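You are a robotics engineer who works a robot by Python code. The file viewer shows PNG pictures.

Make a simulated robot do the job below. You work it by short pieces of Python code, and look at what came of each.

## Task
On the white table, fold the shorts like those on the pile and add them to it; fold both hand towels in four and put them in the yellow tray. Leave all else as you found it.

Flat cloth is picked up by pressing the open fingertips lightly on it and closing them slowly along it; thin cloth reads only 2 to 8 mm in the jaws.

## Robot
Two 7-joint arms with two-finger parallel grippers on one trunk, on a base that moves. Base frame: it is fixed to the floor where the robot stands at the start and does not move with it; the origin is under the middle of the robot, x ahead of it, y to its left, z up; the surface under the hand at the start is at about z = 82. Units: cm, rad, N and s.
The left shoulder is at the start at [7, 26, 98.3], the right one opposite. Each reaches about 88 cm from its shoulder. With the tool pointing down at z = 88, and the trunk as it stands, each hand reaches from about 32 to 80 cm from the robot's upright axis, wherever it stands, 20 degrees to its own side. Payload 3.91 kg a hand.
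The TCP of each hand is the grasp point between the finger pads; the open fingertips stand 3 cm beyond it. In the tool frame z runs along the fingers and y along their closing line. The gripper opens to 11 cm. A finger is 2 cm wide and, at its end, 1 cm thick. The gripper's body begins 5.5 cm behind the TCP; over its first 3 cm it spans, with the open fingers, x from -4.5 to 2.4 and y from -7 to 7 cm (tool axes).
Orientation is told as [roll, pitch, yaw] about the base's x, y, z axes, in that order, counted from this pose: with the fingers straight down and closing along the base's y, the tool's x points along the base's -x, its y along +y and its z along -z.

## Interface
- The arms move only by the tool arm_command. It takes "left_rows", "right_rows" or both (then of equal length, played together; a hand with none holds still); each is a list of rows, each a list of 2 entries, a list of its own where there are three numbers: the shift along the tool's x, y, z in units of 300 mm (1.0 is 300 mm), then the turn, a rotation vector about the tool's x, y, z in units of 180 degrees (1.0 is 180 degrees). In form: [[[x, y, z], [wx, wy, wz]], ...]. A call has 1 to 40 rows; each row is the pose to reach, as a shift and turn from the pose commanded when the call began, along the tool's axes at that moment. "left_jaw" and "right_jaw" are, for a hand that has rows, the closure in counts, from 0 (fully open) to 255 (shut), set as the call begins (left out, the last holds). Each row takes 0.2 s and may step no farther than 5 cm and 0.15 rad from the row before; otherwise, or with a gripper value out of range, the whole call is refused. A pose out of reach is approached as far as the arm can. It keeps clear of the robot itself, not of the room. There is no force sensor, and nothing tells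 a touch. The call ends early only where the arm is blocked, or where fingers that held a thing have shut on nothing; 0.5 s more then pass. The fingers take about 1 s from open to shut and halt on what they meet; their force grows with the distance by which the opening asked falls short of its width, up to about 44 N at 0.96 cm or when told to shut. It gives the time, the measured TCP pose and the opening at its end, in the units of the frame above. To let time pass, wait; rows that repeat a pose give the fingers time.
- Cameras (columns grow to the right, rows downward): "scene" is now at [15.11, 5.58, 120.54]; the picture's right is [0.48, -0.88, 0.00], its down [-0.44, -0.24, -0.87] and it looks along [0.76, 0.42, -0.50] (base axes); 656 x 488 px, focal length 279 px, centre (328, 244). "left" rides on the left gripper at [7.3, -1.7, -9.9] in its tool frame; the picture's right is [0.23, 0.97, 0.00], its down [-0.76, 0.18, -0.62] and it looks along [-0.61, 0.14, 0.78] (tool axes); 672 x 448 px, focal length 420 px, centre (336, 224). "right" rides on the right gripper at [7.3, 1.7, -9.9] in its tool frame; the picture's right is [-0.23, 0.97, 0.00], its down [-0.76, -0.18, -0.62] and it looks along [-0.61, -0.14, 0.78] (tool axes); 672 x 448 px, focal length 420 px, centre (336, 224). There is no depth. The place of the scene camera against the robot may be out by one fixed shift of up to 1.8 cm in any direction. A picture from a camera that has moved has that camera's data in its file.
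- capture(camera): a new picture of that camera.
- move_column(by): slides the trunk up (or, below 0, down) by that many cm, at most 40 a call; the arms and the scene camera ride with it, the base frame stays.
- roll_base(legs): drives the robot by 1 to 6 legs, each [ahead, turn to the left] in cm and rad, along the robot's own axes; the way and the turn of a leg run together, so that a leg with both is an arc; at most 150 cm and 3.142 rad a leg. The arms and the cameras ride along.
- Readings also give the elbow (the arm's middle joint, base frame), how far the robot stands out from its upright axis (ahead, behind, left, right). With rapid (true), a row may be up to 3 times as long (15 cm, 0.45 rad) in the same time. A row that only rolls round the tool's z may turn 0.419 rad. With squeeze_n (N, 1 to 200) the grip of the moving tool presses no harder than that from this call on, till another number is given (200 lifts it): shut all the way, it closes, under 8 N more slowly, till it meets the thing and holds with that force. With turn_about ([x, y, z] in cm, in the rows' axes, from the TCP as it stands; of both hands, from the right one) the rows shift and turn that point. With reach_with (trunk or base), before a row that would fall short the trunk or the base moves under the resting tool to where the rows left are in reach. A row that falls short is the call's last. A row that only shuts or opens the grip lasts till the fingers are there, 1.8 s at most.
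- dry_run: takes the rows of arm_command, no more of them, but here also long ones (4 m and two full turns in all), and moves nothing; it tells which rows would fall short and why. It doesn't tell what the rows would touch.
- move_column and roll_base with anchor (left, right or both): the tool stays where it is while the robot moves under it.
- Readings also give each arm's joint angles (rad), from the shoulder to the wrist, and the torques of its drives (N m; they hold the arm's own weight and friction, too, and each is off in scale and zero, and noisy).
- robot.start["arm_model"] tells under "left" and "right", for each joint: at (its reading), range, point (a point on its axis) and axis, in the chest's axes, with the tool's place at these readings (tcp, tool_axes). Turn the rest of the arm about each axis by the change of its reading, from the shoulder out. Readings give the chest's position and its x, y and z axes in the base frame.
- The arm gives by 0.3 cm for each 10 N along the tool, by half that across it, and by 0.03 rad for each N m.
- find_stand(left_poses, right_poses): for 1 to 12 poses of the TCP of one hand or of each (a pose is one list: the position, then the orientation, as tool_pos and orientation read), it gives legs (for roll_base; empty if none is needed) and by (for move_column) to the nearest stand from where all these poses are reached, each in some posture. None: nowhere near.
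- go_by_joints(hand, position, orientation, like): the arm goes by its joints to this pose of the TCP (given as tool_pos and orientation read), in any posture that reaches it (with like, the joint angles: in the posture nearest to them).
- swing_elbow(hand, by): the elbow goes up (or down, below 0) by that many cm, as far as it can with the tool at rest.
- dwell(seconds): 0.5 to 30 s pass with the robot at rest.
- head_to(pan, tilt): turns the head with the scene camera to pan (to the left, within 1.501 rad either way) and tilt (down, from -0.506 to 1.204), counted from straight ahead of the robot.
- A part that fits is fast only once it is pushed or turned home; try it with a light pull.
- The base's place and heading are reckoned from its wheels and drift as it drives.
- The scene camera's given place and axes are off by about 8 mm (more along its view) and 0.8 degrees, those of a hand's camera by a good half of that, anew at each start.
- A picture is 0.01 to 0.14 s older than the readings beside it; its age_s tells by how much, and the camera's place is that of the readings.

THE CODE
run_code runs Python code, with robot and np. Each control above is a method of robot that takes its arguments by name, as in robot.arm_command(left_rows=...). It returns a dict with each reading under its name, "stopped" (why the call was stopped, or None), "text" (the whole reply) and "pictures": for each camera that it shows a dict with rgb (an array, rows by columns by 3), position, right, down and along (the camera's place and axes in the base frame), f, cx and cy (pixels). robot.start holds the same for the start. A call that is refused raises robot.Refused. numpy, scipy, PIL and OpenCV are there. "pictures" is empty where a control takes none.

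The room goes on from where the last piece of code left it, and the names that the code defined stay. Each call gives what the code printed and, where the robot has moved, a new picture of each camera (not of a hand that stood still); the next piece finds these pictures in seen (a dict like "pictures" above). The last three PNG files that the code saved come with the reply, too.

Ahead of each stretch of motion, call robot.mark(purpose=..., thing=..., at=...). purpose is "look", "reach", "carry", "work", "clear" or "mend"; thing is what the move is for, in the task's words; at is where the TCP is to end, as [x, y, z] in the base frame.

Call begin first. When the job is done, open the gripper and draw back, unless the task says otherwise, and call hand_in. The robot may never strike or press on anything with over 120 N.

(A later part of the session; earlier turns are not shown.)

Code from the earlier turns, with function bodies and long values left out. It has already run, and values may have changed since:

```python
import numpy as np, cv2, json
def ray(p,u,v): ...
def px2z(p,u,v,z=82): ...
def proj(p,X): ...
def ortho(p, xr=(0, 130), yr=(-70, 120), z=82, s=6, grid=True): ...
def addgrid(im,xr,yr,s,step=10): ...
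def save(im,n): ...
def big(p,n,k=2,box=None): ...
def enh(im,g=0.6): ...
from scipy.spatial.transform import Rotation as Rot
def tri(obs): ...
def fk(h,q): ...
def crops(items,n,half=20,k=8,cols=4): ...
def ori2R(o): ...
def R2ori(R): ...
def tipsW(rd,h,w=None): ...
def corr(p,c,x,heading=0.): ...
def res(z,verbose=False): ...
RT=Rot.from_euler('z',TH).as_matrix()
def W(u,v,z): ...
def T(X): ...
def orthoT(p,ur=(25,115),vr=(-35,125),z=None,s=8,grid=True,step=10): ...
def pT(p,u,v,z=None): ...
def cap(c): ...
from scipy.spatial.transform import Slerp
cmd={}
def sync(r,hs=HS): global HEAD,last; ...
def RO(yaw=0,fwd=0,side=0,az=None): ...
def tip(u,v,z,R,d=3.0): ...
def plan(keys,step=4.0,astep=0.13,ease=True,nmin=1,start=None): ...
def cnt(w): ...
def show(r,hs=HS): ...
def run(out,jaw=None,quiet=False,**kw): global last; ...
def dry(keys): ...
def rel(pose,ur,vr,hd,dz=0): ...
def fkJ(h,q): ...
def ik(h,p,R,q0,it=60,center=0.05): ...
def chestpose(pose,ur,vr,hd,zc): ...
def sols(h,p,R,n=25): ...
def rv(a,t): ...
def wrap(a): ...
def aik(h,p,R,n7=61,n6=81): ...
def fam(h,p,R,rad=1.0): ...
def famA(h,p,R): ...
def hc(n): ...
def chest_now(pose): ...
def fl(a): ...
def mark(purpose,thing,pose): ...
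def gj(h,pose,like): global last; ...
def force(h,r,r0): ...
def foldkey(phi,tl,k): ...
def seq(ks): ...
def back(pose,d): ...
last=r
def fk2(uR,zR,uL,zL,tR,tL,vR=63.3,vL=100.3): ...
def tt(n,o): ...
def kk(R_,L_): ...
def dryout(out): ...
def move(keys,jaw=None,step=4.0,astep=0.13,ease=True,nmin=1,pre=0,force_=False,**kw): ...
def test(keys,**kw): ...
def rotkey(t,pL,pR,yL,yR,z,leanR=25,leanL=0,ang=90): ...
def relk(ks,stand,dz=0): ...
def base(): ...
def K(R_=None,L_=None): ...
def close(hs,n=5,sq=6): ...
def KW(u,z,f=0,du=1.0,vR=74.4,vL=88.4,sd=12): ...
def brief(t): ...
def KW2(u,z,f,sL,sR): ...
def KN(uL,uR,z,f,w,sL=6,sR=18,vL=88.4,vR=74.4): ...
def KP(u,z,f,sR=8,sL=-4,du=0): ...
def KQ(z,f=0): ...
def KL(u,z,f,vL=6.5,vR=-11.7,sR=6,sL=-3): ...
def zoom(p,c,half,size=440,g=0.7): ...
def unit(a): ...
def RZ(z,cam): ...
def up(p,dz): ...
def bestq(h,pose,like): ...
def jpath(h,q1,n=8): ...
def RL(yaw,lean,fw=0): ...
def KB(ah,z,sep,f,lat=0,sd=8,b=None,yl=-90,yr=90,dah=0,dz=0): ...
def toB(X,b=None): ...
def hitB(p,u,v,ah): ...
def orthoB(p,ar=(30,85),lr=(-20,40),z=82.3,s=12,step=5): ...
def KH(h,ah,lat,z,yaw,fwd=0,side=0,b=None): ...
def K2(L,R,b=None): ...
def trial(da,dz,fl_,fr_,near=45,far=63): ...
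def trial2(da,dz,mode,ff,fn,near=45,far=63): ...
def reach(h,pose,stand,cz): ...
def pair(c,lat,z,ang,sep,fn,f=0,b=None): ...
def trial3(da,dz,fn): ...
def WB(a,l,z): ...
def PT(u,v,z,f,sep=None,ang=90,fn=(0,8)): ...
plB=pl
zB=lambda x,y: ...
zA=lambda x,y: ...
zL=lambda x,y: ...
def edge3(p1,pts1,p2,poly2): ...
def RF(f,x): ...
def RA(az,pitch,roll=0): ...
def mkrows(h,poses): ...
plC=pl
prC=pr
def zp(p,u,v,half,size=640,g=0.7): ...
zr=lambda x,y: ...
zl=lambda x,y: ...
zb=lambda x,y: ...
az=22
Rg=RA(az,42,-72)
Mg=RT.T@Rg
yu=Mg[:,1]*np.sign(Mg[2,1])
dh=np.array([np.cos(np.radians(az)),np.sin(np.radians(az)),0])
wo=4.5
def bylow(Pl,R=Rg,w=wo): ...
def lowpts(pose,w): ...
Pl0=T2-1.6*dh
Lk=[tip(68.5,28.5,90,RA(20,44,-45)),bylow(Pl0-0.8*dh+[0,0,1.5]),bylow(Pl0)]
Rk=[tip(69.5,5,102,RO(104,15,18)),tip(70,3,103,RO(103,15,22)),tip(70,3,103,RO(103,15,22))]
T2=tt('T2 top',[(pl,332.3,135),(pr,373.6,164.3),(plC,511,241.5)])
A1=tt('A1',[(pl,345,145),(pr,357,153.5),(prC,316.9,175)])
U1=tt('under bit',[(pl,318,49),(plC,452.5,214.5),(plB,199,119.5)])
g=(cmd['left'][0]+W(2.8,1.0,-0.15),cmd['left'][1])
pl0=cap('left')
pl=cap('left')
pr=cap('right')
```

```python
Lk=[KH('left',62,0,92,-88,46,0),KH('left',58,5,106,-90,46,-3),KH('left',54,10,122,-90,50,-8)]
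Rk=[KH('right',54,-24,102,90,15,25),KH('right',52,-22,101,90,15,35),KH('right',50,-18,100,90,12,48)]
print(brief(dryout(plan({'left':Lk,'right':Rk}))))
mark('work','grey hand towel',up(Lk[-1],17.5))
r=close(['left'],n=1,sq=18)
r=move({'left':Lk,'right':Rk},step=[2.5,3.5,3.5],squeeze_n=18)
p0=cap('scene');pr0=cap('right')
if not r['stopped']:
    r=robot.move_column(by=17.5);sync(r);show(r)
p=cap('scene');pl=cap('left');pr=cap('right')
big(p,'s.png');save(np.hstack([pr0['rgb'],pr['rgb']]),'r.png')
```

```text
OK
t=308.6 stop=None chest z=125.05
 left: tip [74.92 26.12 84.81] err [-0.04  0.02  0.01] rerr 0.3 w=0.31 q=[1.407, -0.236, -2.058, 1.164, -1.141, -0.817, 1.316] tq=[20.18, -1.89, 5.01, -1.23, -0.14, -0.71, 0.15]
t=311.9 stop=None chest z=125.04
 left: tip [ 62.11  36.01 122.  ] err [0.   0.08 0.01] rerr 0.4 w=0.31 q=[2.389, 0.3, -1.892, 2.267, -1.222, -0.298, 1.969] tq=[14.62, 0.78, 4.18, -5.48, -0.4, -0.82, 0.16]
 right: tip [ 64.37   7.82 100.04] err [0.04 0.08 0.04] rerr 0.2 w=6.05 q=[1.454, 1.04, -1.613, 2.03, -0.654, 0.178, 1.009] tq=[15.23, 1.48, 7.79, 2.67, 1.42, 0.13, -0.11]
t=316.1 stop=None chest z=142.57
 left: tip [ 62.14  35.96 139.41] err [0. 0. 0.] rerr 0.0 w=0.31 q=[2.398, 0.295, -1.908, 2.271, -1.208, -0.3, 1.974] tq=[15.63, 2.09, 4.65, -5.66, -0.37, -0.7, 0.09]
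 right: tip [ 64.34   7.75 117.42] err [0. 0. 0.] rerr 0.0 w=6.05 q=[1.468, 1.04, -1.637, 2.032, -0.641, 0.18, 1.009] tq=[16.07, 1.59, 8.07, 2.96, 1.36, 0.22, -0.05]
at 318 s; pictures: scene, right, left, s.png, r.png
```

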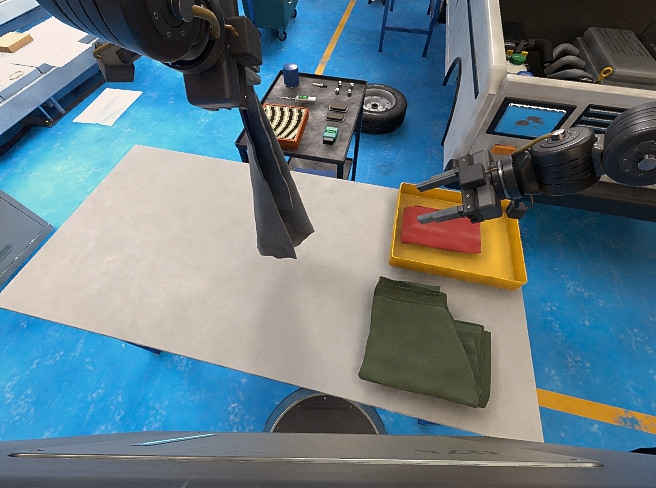

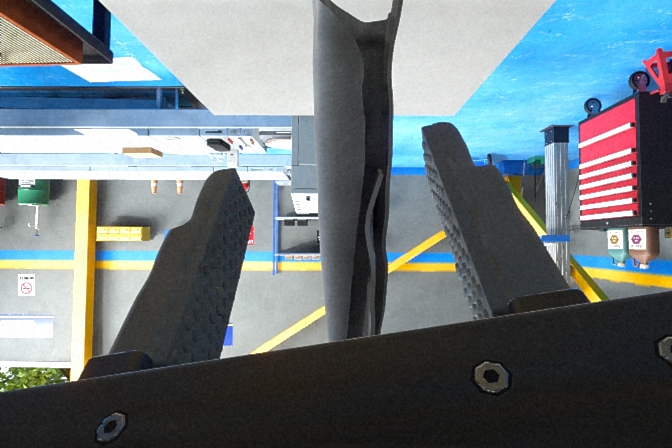

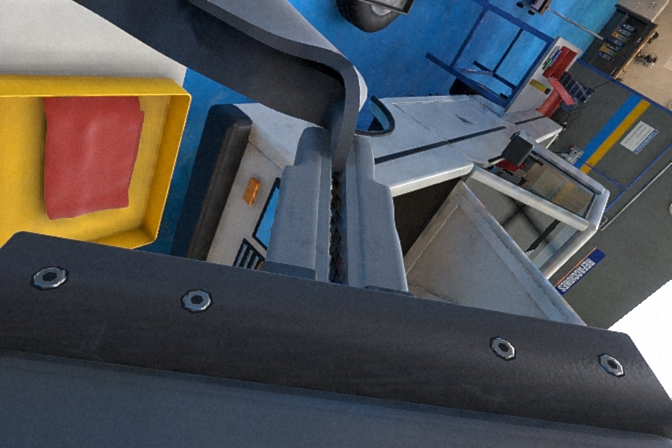

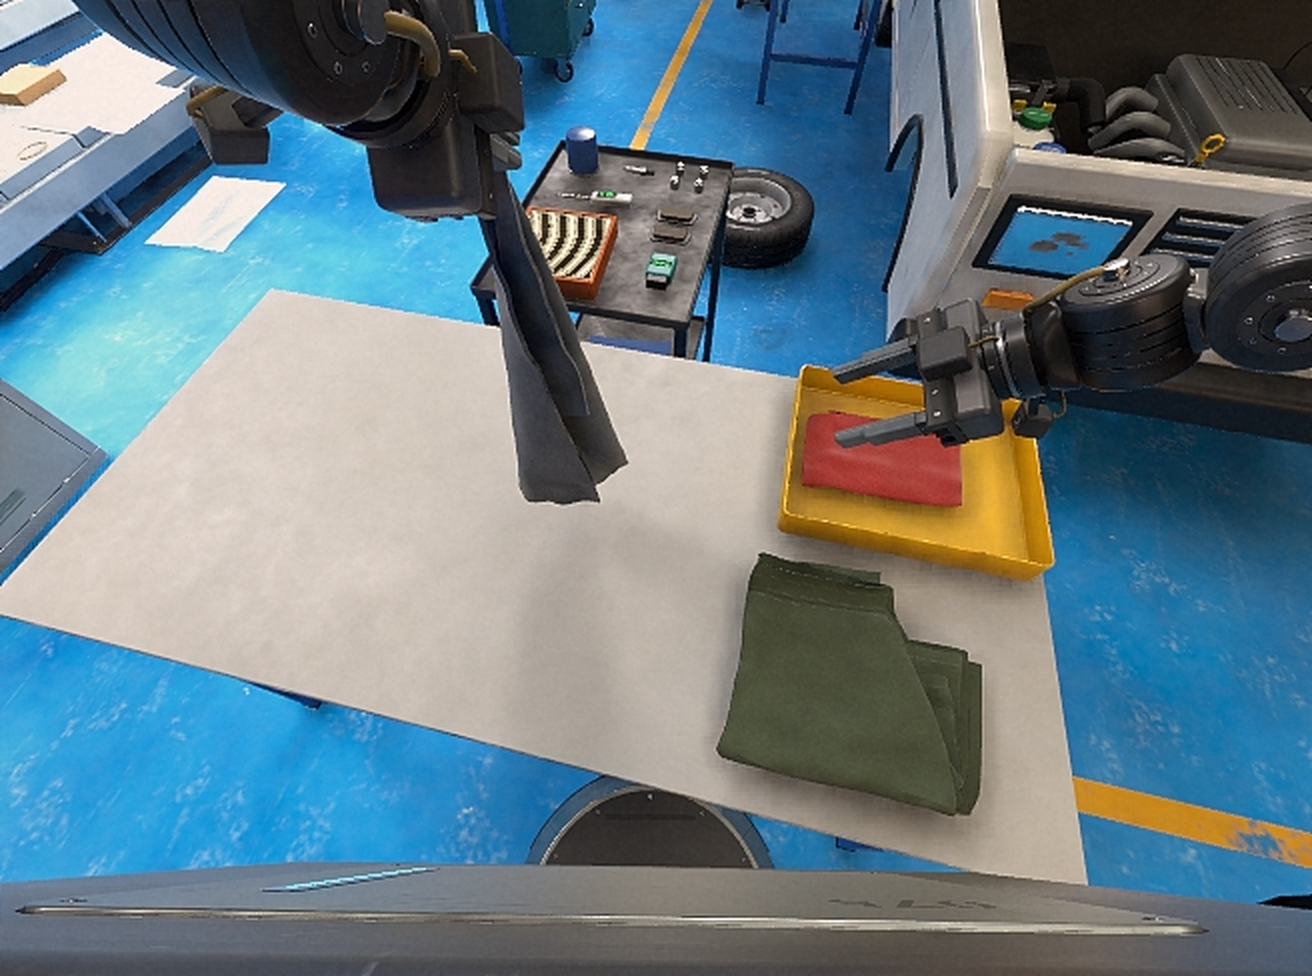

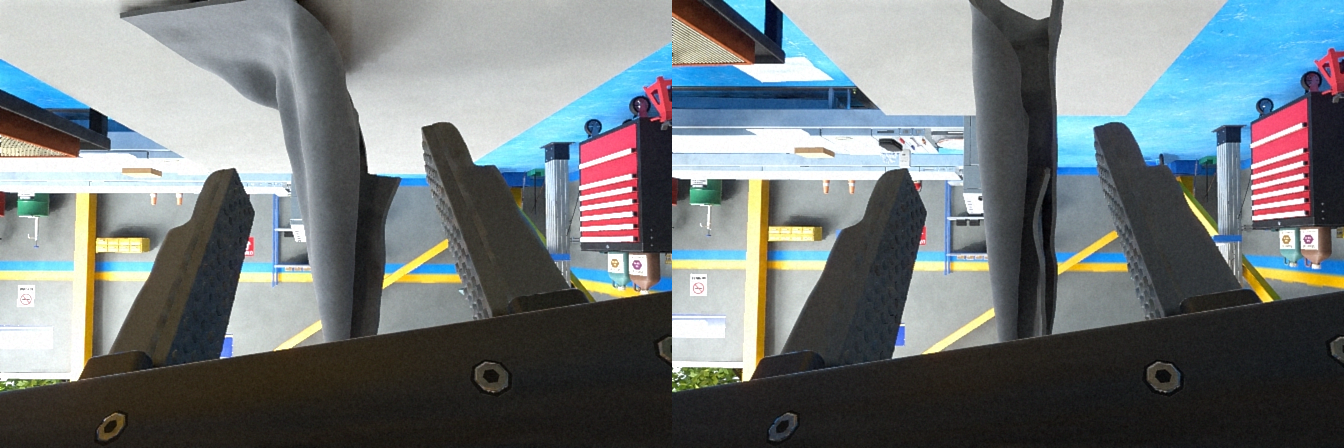

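```python
save(np.hstack([zp(p,280,185,85,800,0.5),zp(pr,360,170,170,800,0.5)]),'z.png')
C2=tt('C2',[(p,294,207.5),(pr,381,170)]);print(toB(C2).round(1),toB(T(pr['position'])).round(1),np.linalg.norm(C2-[62.14,35.96,139.41]))
```

```text
C2 [ 60.47  32.34 113.26] [[0.0, 1.8], [-3.1, 2.6]]
[ 51.6   6.8 113.3] [ 46.5 -31.7 119.7] 26.447586493403787
at 318 s; pictures: z.png
```

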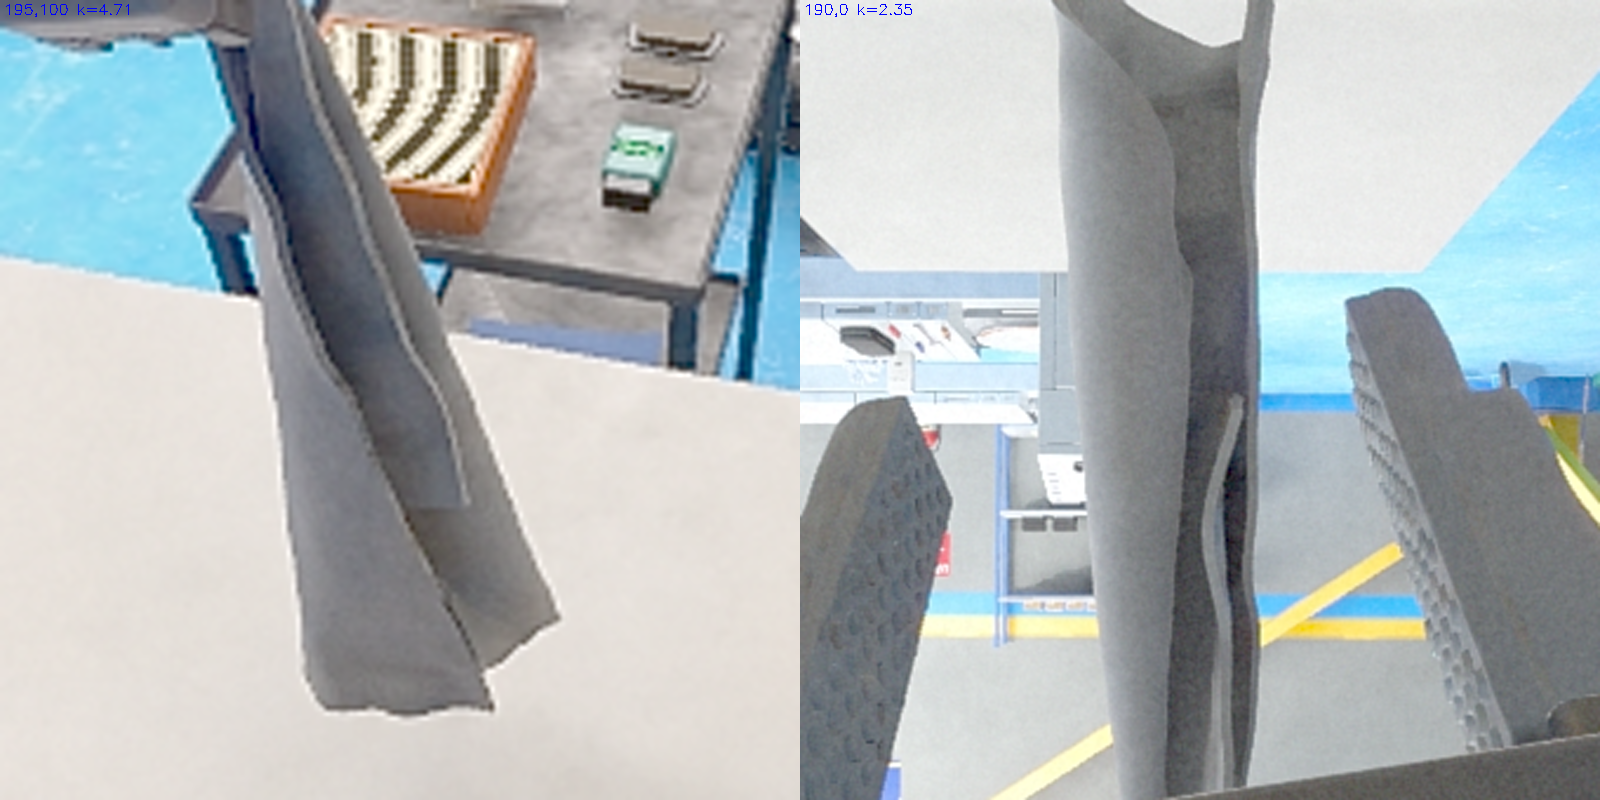

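```python
zs_=lambda x,y:(195+x/4.706,100+y/4.706); zr=lambda x,y:(190+(x-800)/2.353,y/2.353)
def edgeR(p1,pts1,p2,poly2,rng=(20,70)):
    P2=np.array(poly2,float);t=np.linspace(0,len(P2)-1,400);P2=np.c_[np.interp(t,np.arange(len(P2)),P2[:,0]),np.interp(t,np.arange(len(P2)),P2[:,1])];o=[]
    for u,v in pts1:
        d=ray(p1,u,v);d=d/np.linalg.norm(d);X=np.array(p1['position'])+np.arange(*rng,0.05)[:,None]*d;uv=proj(p2,X)[0]
        e=np.linalg.norm(uv[:,None]-P2[None],axis=2).min(1);i=e.argmin();o.append(toB(T(X[i])));print('  ',o[-1].round(1),e[i].round(2))
    return np.array(o)
print('short edge');edgeR(pr,[zr(1238,400),zr(1228,450),zr(1212,520),zr(1222,640),zr(1222,780)],p,[zs_(467,505),zs_(455,440),zs_(432,385),zs_(405,340),zs_(365,240),zs_(340,160),zs_(300,60)])
print('near wing');edgeR(pr,[zr(1250,200),zr(1254,320),zr(1255,400),zr(1250,470),zr(1256,600)],p,[zs_(492,708),zs_(460,630),zs_(410,520),zs_(355,405),zs_(320,350),zs_(290,260),zs_(250,160)])
print('far wing');edgeR(pr,[zr(1172,180),zr(1192,280),zr(1188,400),zr(1185,500),zr(1172,650)],p,[zs_(560,618),zs_(520,520),zs_(470,400),zs_(420,260),zs_(370,140),zs_(320,30)])
```

```text
short edge
   [ 51.8   6.9 113. ] 2.12
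   [ 52.2   6.9 115. ] 0.03
   [ 52.8   7.3 117.7] 0.09
   [ 52.6   8.3 122.6] 0.08
   [ 52.7   9.3 128.4] 0.05
near wing
   [ 51.5   8.1 104.6] 0.1
   [ 51.4   8.8 109.4] 0.07
   [ 51.4   9.3 112.6] 0.04
   [ 51.7   9.9 115.5] 0.05
   [ 51.5  10.9 121. ] 0.07
far wing
   [ 53.9   3.8 105.2] 0.11
   [ 53.2   4.3 108.9] 0.11
   [ 53.5   5.2 113.2] 0.09
   [ 53.7   6.1 117. ] 0.16
   [ 54.4   7.3 123. ] 0.14
at 318 s; pictures: none, as the robot has not moved
```

```python
def AB(): return Rot.from_euler('z',base()[2],degrees=True).as_matrix()
def tipB(X,R): return tip(*(AB()@np.array(X,float)+[*base()[:2],0]),R)
azr=62;fB=np.array([np.cos(np.radians(azr)),np.sin(np.radians(azr)),-0.05]);fB/=np.linalg.norm(fB)
Rr=RF(AB()@fB,[0,0,-1])
G=np.array([52.65,8.45,114.3])
Rk=[tipB(G-fB*11+[0,0,1],RF(AB()@(fB+[0,0,-0.25]),[0,0,-1])),tipB(G-fB*5,Rr)]
print(brief(dryout(plan({'right':Rk+[tipB(G,Rr)]}))))
mark('reach','grey hand towel',tipB(G,Rr))
r=move({'right':Rk},jaw={'right':2.6},step=3.5,squeeze_n=200)
p=cap('scene');pr=cap('right');print(r['left_grip_width'])
save(np.hstack([zp(p,300,200,50,800,0.5),zp(pr,330,130,130,800,0.5)]),'z.png');print(proj(pr,W(*C2))[0])
```

```text
OK
t=323.9 stop=None chest z=142.54
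 right: tip [ 59.85  29.33 114.68] err [0.04 0.01 0.12] rerr 0.2 w=2.55 q=[0.829, 0.599, -1.55, 1.95, 0.269, -0.176, 0.853] tq=[14.44, 1.47, 7.12, 7.13, 1.56, 0.51, -0.13]
0.31
[327.78730453 102.47339545]
at 325 s; pictures: scene, right, z.png
```

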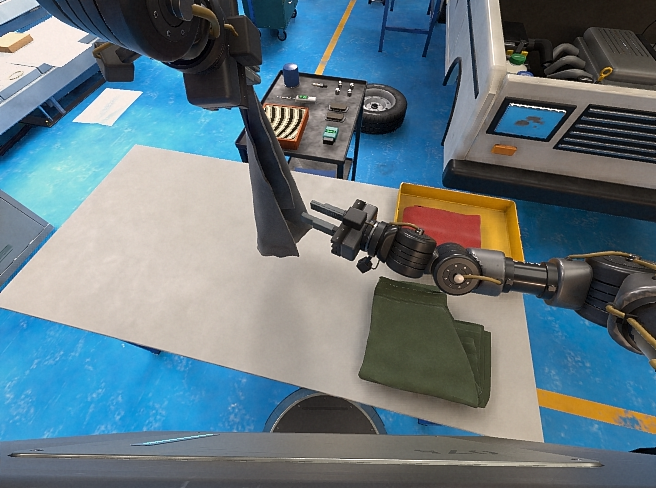

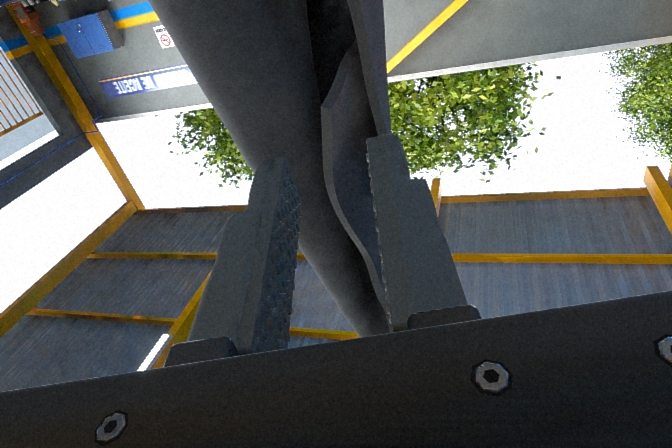

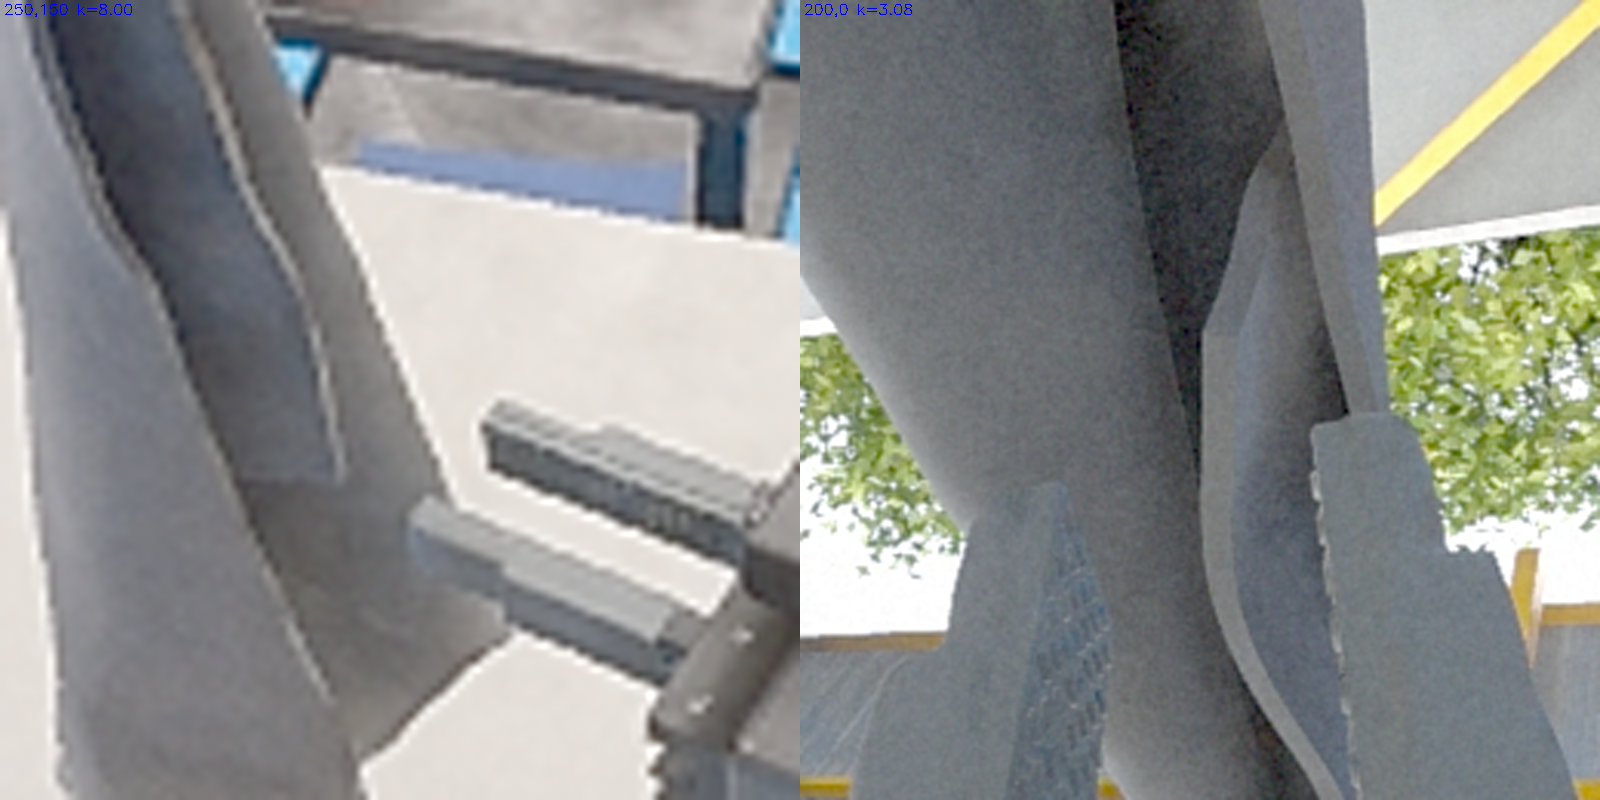

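```python
import time
ims=[]
for i in range(3):
    p=cap('scene');pr=cap('right');ims.append(zp(pr,340,130,130,520,0.45));time.sleep(0.25)
save(np.hstack(ims),'z.png');save(np.hstack([zp(p,300,200,50,800,0.5),zp(pr,330,130,130,800,0.45)]),'z2.png')
```

```text
at 325 s; pictures: z.png, z2.png
```

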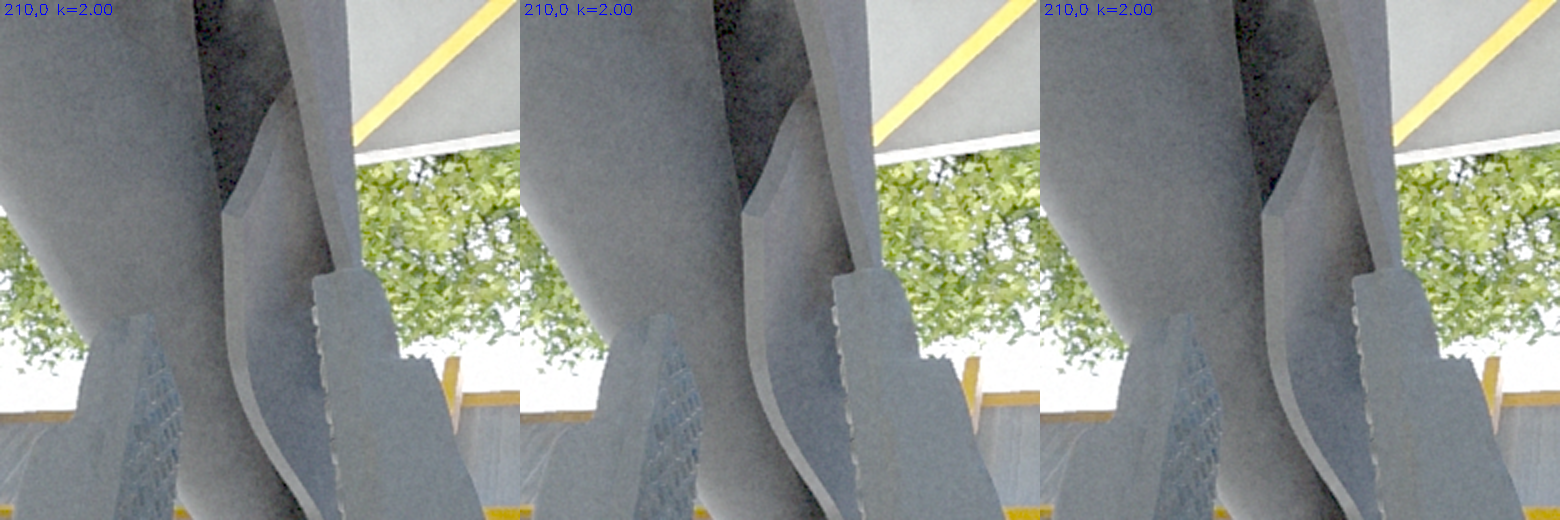

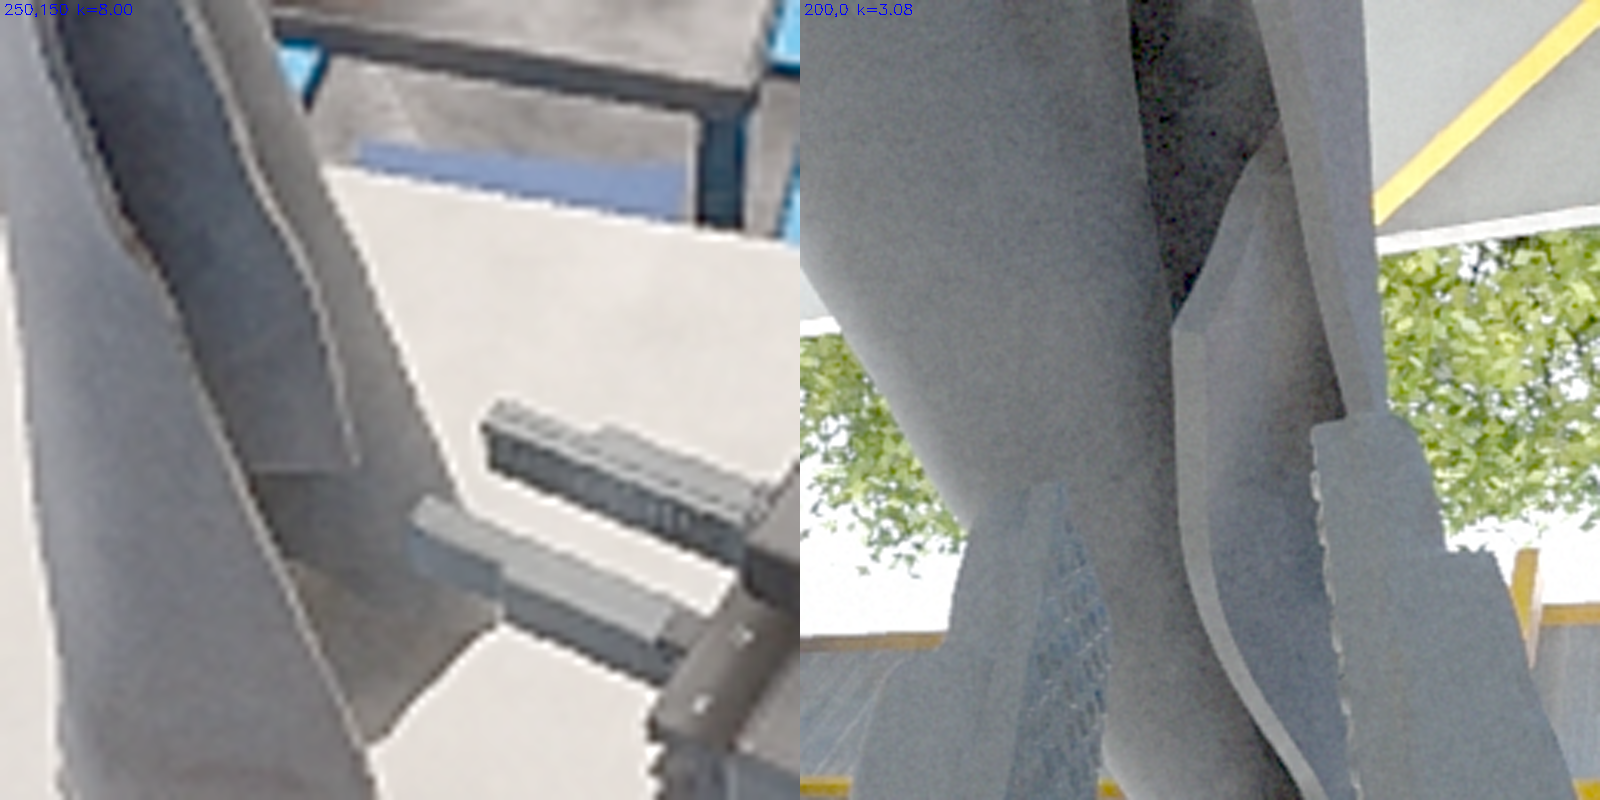

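```python
zs_=lambda x,y:(250+x/8,150+y/8); zq=lambda x,y:(200+(x-800)/3.077,y/3.077)
Pm,Rm=np.array(last['right_tool_pos']),ori2R(last['right_orientation'])
tl=lambda XB:(Rm.T@(W(*(AB()@XB+[*base()[:2],0]))-Pm)).round(2)
C2=tt('C2',[(p,*zs_(355,467)),(pr,*zq(1188,333))]);print(toB(C2).round(2),tl(toB(C2)))
print('short');E=edgeR(pr,[zq(1190,400),zq(1195,500),zq(1208,590),zq(1260,710)],p,[zs_(355,467),zs_(338,390),zs_(310,285),zs_(255,190),zs_(230,110),zs_(195,20)],(8,40));print([tl(e) for e in E])
print('long');E=edgeR(pr,[zq(1215,280),zq(1240,220),zq(1265,165)],p,[zs_(355,467),zs_(300,471),zs_(248,472)],(8,40));print([tl(e) for e in E])
print('near wing');E=edgeR(pr,[zq(1280,20),zq(1305,160),zq(1335,290),zq(1362,400)],p,[zs_(370,750),zs_(305,600),zs_(245,470),zs_(190,350),zs_(165,285),zs_(120,225),zs_(60,80)],(8,40));print([tl(e) for e in E])
# first right-hand picture: pr1 (trunk up, hand 25 cm off)
pr1=dict(pr0);pr1['position']=np.array(pr0['position'])+[0,0,17.45]
print('far wing edge');E=edgeR(pr,[zq(1130,30),zq(1145,170),zq(1165,290)],pr1,[zr(1172,180),zr(1192,280),zr(1188,400),zr(1185,500),zr(1172,650)],(8,40));print([tl(e) for e in E])
print('far silh x scene silh');E=edgeR(pr,[zq(900,410),zq(965,520),zq(1110,750)],p,[zs_(500,600),zs_(462,500),zs_(395,330),zs_(330,190),zs_(275,40)],(8,40));print([tl(e) for e in E])
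print('far silh x far silh 1');E=edgeR(pr,[zq(900,410),zq(965,520),zq(1110,750)],pr1,[zr(1060,150),zr(1072,330),zr(1090,530),zr(1115,790)],(8,40));print([tl(e) for e in E])
```

```text
C2 [ 60.56  32.27 113.46] [[0.0, -0.0], [0.1, -0.1]]
[ 51.68   6.76 113.46] [1.07 0.09 6.08]
short
   [ 52.    6.9 114.4] 0.05
   [ 52.5   7.1 116. ] 0.06
   [ 52.9   7.3 117.7] 0.08
   [ 52.9   7.9 120.5] 0.01
[array([ 0.09, -0.13,  6.31]), array([-1.54, -0.47,  6.62]), array([-3.24, -0.69,  6.91]), array([-6.03, -0.47,  7.34])]
long
   [ 51.8   7.8 113.2] 0.02
   [ 52.    9.  112.9] 0.06
   [ 51.9   9.9 112.4] 1.5
[array([1.29, 0.48, 7.04]), array([1.57, 0.9 , 8.22]), array([1.95, 1.34, 9.04])]
near wing
   [ 50.7   8.8 110.5] 0.05
   [ 50.9   9.2 112.2] 0.02
   [ 51.    9.5 114.1] 0.06
   [ 51.1   9.8 115.9] 0.09
[array([3.95, 1.89, 7.58]), array([2.22, 1.88, 7.93]), array([0.36, 1.97, 8.18]), array([-1.44,  2.07,  8.36])]
far wing edge
   [ 54.6  11.5 110.8] 0.14
   [ 54.5  10.9 112.6] 0.13
   [ 54.5  10.6 114.4] 0.12
[array([ 3.49, -0.28, 11.76]), array([ 1.7 , -0.5 , 11.07]), array([-0.06, -0.63, 10.76])]
far silh x scene silh
   [ 56.4   6.2 114.2] 0.07
   [ 56.6   6.8 116.4] 0.08
   [ 56.3   7.7 121.8] 0.01
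[array([ 0.23, -4.37,  7.72]), array([-1.99, -4.29,  8.27]), array([-7.41, -3.52,  8.68])]
far silh x far silh 1
   [ 58.4   8.  115.2] 0.19
   [ 58.3   8.3 117.4] 0.11
   [ 57.9   9.4 123.5] 0.21
[array([-0.81, -5.28, 10.21]), array([-3.08, -5.01, 10.34]), array([-9.17, -4.17, 10.83])]
at 325 s; pictures: none, as the robot has not moved
```

```python
g=(cmd['right'][0]+cmd['right'][1]@np.array([0.1,0.05,5.1]),cmd['right'][1])
mark('reach','grey hand towel',g)
r=move({'right':[g]},step=1.5)
pr0=cap('right')
save(zp(pr0,330,150,130,800,0.45),'z.png')
```

```text
t=326.7 stop=None chest z=142.54
 right: tip [ 61.14  34.26 114.36] err [0.03 0.02 0.16] rerr 0.2 w=2.55 q=[0.846, 0.468, -1.527, 1.824, 0.237, -0.188, 0.871] tq=[16.47, 0.07, 7.33, 6.87, 1.45, 0.63, -0.05]
at 328 s; pictures: scene, right, z.png
```

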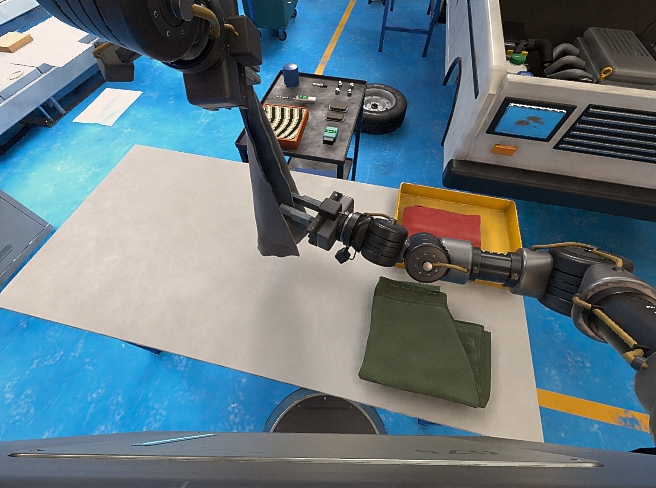

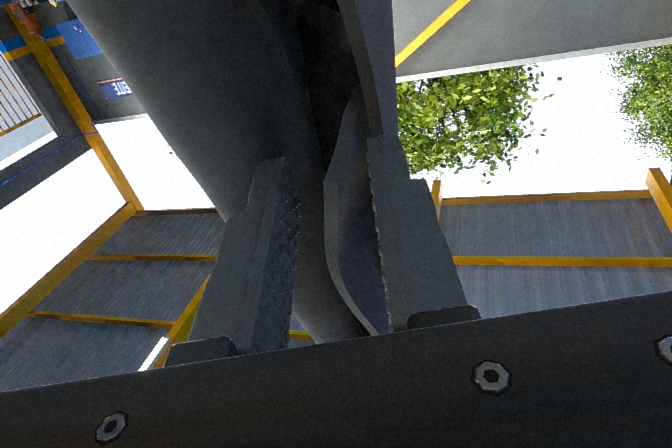

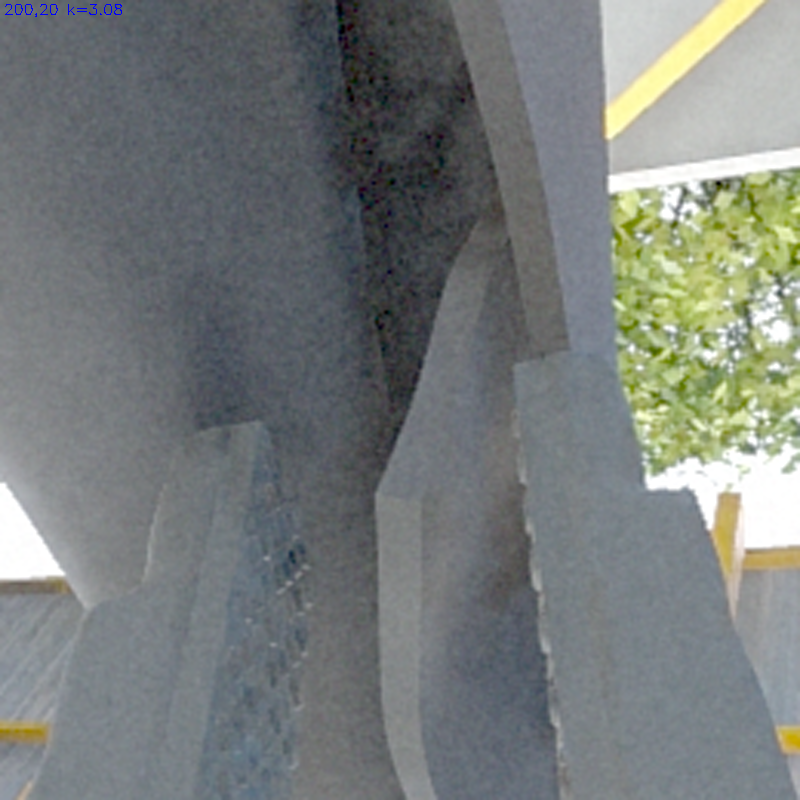

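```python
r=close(['right'],n=3,sq=18)
SG=25.3
def slerpR(Ra,Rb,t): return Slerp([0,1],Rot.from_matrix([Ra,Rb]))(t).as_matrix()
kf=KB(62,135,SG,45,lat=9,sd=10)
tp=lambda pose:toB(T(pose[0]+3*pose[1][:,2]))
l0,r0=tp(cmd['left']),tp(cmd['right']);print(l0.round(1),r0.round(1),np.linalg.norm(l0-r0))
c0=(l0+r0)/2;c1=np.array([62,9,135]);d0=(l0-r0)/np.linalg.norm(l0-r0);ks=[]
for t in(0.25,0.5,0.75,1):
    d=d0*np.sin((1-t)*np.pi/2)+np.array([0,1,0])*np.sin(t*np.pi/2);d/=np.linalg.norm(d);c=c0+(c1-c0)*t;s=24.3 if t<1 else SG
    ks.append({'left':tipB(c+d*s/2,slerpR(cmd['left'][1],kf['left'][1],t)),'right':tipB(c-d*s/2,slerpR(cmd['right'][1],kf['right'][1],t))})
print([(tp(k['left']).round(0),tp(k['right']).round(0)) for k in ks])
print(brief(dryout(plan(seq(ks)))))
pr=cap('right');save(zp(pr,330,150,130,800,0.45),'z.png')
```

```text
t=332.1 stop=None chest z=142.54
 right: tip [ 61.13  34.26 114.31] err [0.01 0.03 0.12] rerr 0.1 w=0.31 q=[0.845, 0.468, -1.525, 1.824, 0.237, -0.19, 0.869] tq=[16.24, 0.05, 7.11, 6.88, 1.52, 0.51, -0.08]
[ 54.   10.  139.4] [ 52.7   8.6 114.2] 25.2912648486927
[(array([ 56.,  14., 140.]), array([ 55.,   4., 118.])), (array([ 58.,  18., 139.]), array([ 57.,   0., 123.])), (array([ 60.,  20., 137.]), array([ 60.,  -2., 128.])), (array([ 62.,  22., 135.]), array([ 62.,  -4., 135.]))]
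OK
at 332 s; pictures: scene, right, z.png
```

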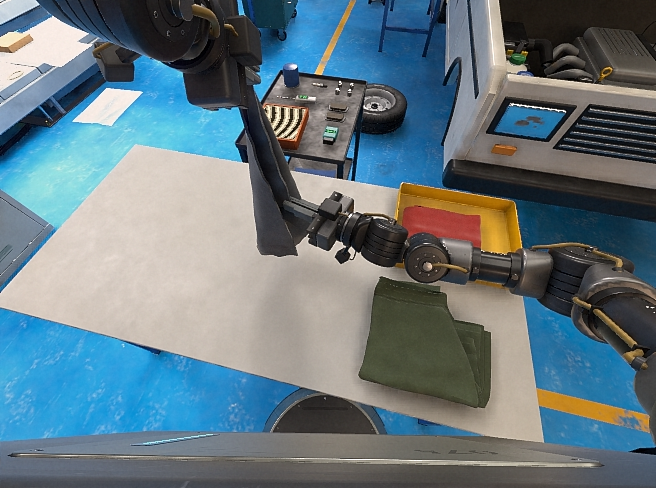

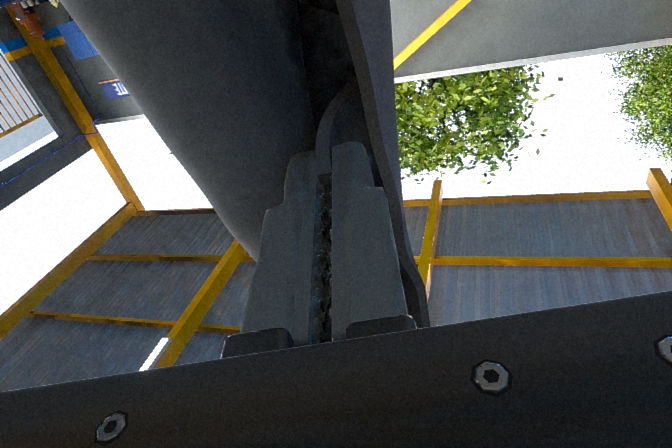

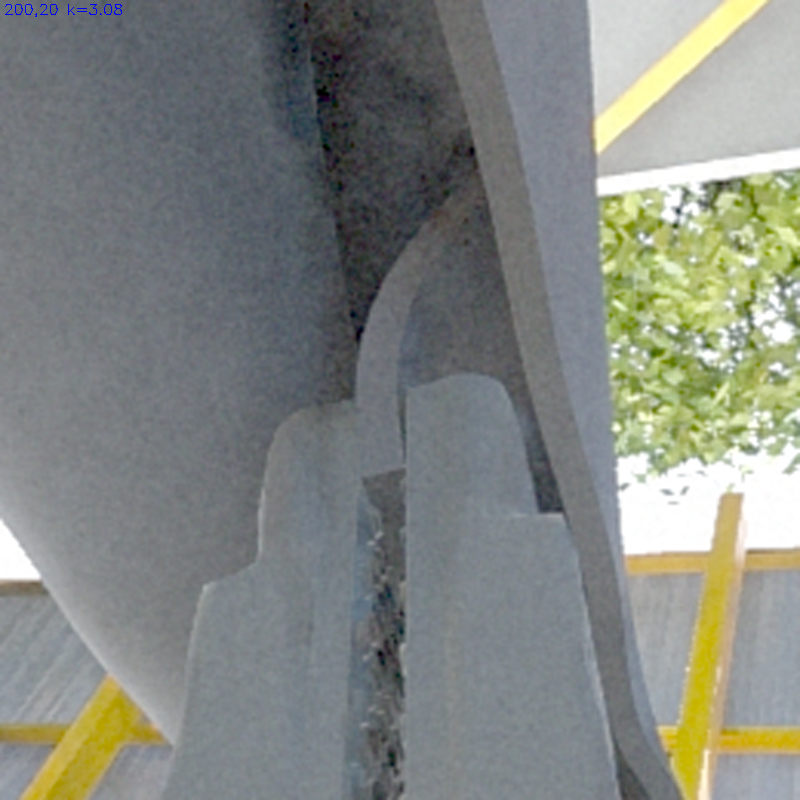

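```python
mark('work','grey hand towel',ks[-1]['right'])
r=move(seq(ks),step=3.0,squeeze_n=18)
p=cap('scene');pl=cap('left');pr=cap('right')
big(p,'s.png')
```

```text
t=335.0 stop=None chest z=142.53
 left: tip [ 67.31  49.05 135.14] err [-0.1   0.    0.12] rerr 0.6 w=0.31 q=[2.211, 0.681, -1.981, 2.066, -1.005, -0.309, 1.358] tq=[16.55, -1.57, 4.94, -4.57, -0.36, -0.92, 0.16]
 right: tip [ 72.86  24.41 135.2 ] err [-0.05  0.07  0.2 ] rerr 0.3 w=0.31 q=[2.087, 0.215, -1.765, 1.855, -1.243, -0.337, 1.653] tq=[18.67, 4.38, 5.81, -2.08, -0.82, -0.82, -0.12]
at 337 s; pictures: scene, right, left, s.png
```

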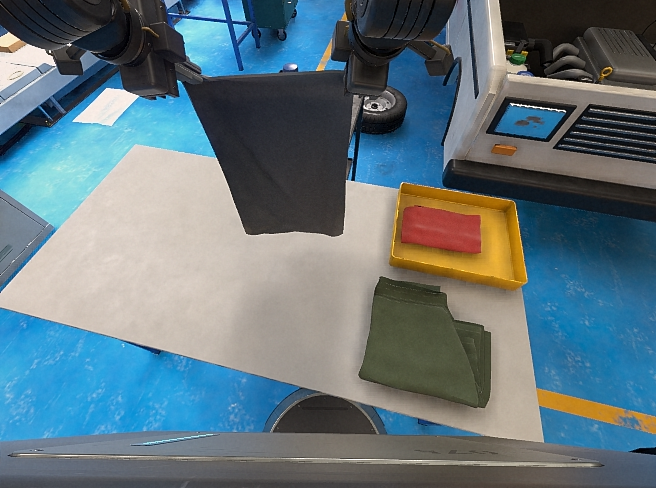

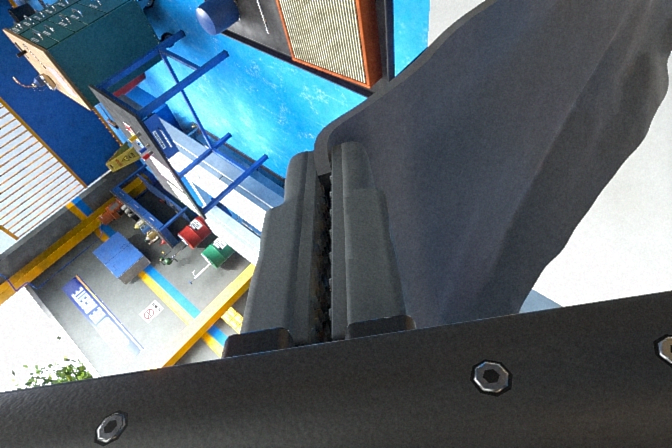

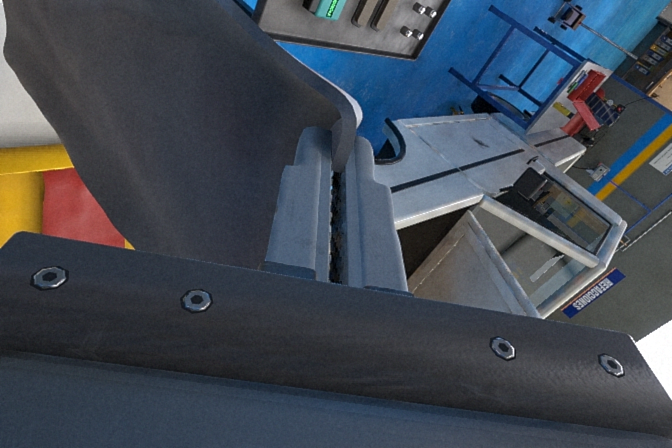

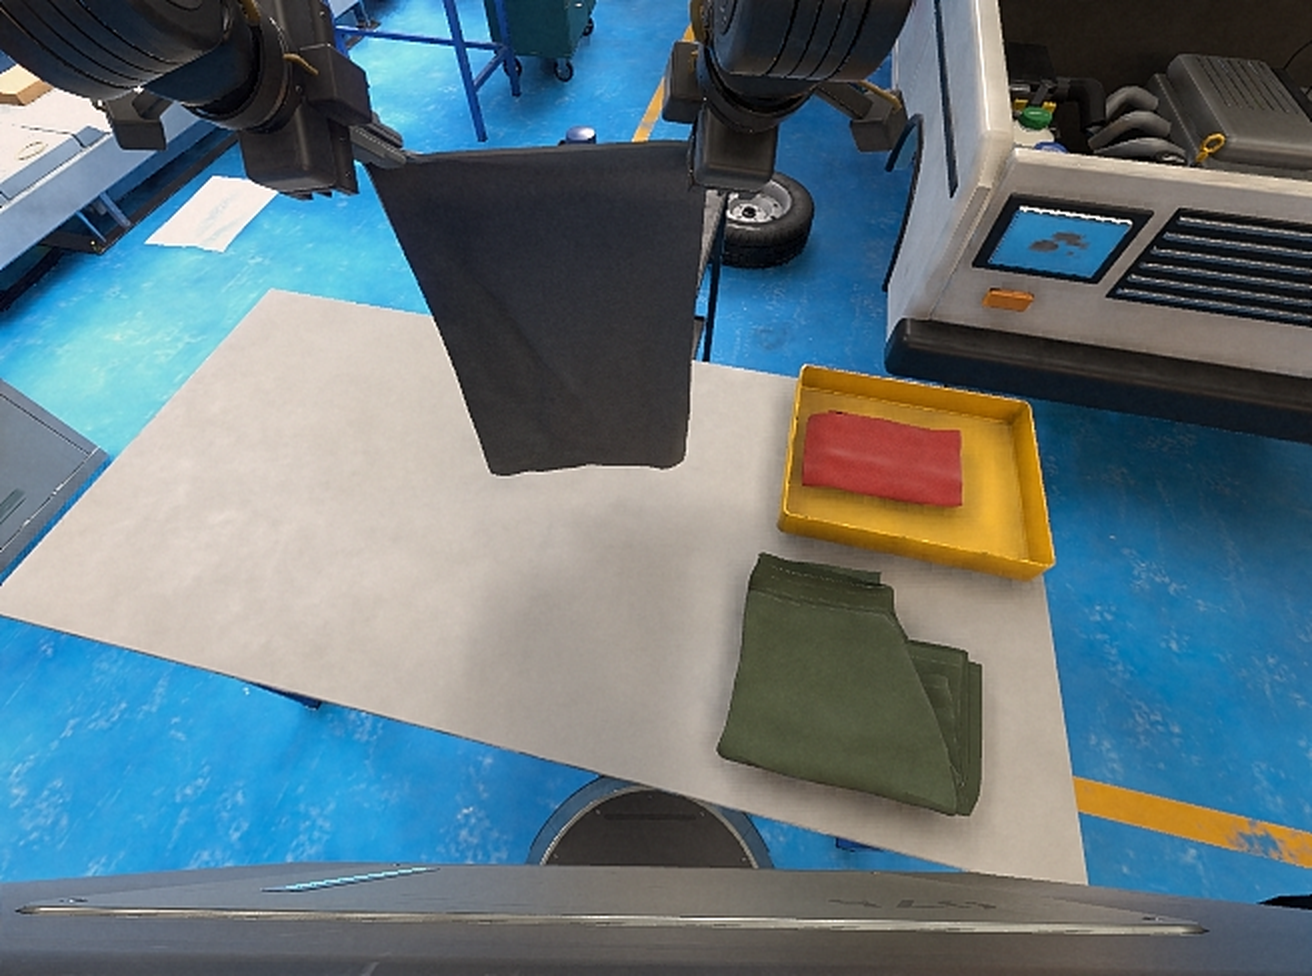

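```python
p=cap('scene');pl=cap('left');pr=cap('right')
save(np.hstack([zp(p,295,215,65,640,0.5),zp(pl,100,100,130,640,0.5),zp(pr,570,130,130,640,0.5)]),'z.png')
for n,uv in(('LL',(247,236)),('LR',(341,232)),('mid',(298,232)),('TL',(184,82)),('Tm',(270,73)),('Rmid',(348,150)),('Lmid',(217,160))): print(n,[hitB(p,*uv,a).round(1) for a in(61,63,65)])
```

```text
LL [array([61. , 24.2, 88.8]), array([63. , 25.2, 85.8]), array([65. , 26.3, 82.8])]
LR [array([61. , -4.2, 91.6]), array([63. , -4.3, 88.7]), array([65. , -4.5, 85.8])]
mid [array([61. ,  8.5, 91.3]), array([63. ,  8.9, 88.4]), array([65. ,  9.3, 85.5])]
TL [array([ 61. ,  23.6, 134.4]), array([ 63. ,  24.6, 133.4]), array([ 65. ,  25.7, 132.3])]
Tm [array([ 61. ,   9.2, 136. ]), array([ 63. ,   9.6, 135. ]), array([ 65.,  10., 134.])]
Rmid [array([ 61. ,  -4.3, 121.1]), array([ 63. ,  -4.4, 119.5]), array([ 65. ,  -4.6, 117.9])]
Lmid [array([ 61. ,  23.6, 118.1]), array([ 63. ,  24.6, 116.3]), array([ 65. ,  25.6, 114.6])]
at 340 s; pictures: z.png
```

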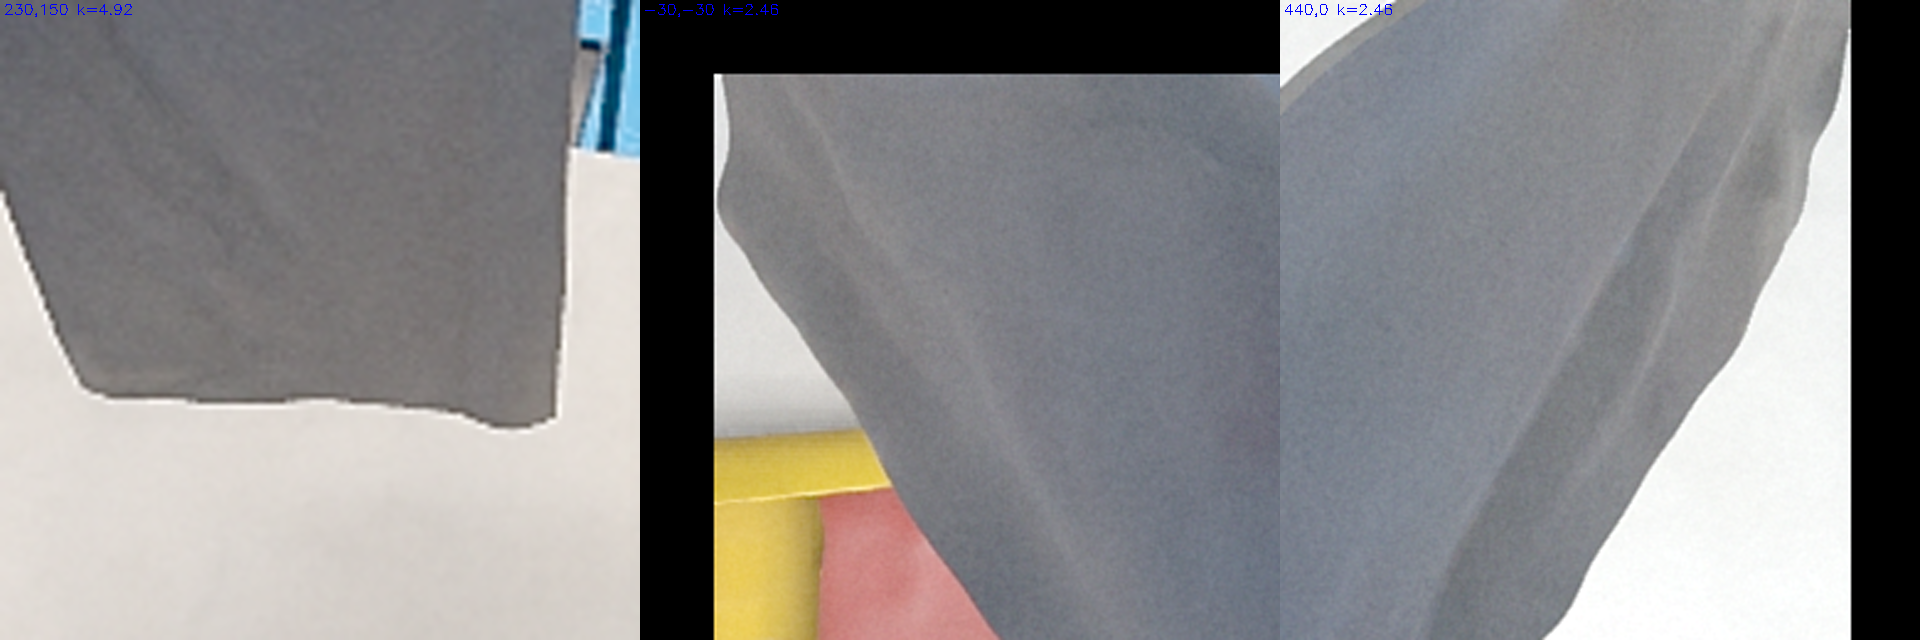

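```python
def tr(tp_,f,dz1,dz2):
    far=tp_+24
    ks=[KB(far+1,129.5+dz1,SG,45,lat=8,sd=10),KB(tp_+12,116.5+dz1,SG,(45+f)/2,lat=8,sd=10),KB(tp_,104+dz1,SG,f,lat=8,sd=10),
        KB(tp_+10,98+dz1+dz2,SG,15,lat=8,sd=9),KB(tp_+17,92+dz1+dz2,SG,5,lat=8,sd=8),KB(far-3,84.5+dz1+dz2,SG,-5,lat=8,sd=6),KB(far+1,83.6+dz1+dz2,SG,0,lat=8,sd=6)]
    print(tp_,f,dz1,dz2,brief(dryout(plan(seq(ks))))[:330])
for tp_ in(35,38,41):
    for f in(5,15,25):
        tr(tp_,f,5,6)
```

```text
35 5 5 6 left : row 9 (row 9: joint 3, 4 at its end ; short by 1.2 cm and 0.017 rad
35 15 5 6 left : row 7, 8, 9, 10, 11 (row 7: joint 3, 4 at its end ; short by 1.2 cm and 0.017 rad
35 25 5 6 left : row 6, 7, 8, 9, 10, 11, 12 (row 6: joint 3, 4 at its end ; short by 0.9 cm and 0.0 rad
38 5 5 6 OK
38 15 5 6 OK
38 25 5 6 left : row 8, 9, 10, 11 (row 8: joint 3, 4 at its end ; short by 3.7 cm and 0.017 rad
41 5 5 6 right : row 20 (row 20: joint 3 at its end ; short by 0.6 cm and 0.017 rad
41 15 5 6 right : row 20 (row 20: joint 3 at its end ; short by 0.6 cm and 0.017 rad
41 25 5 6 right : row 21 (row 21: joint 3 at its end ; short by 0.6 cm and 0.017 rad
at 340 s; pictures: scene
```

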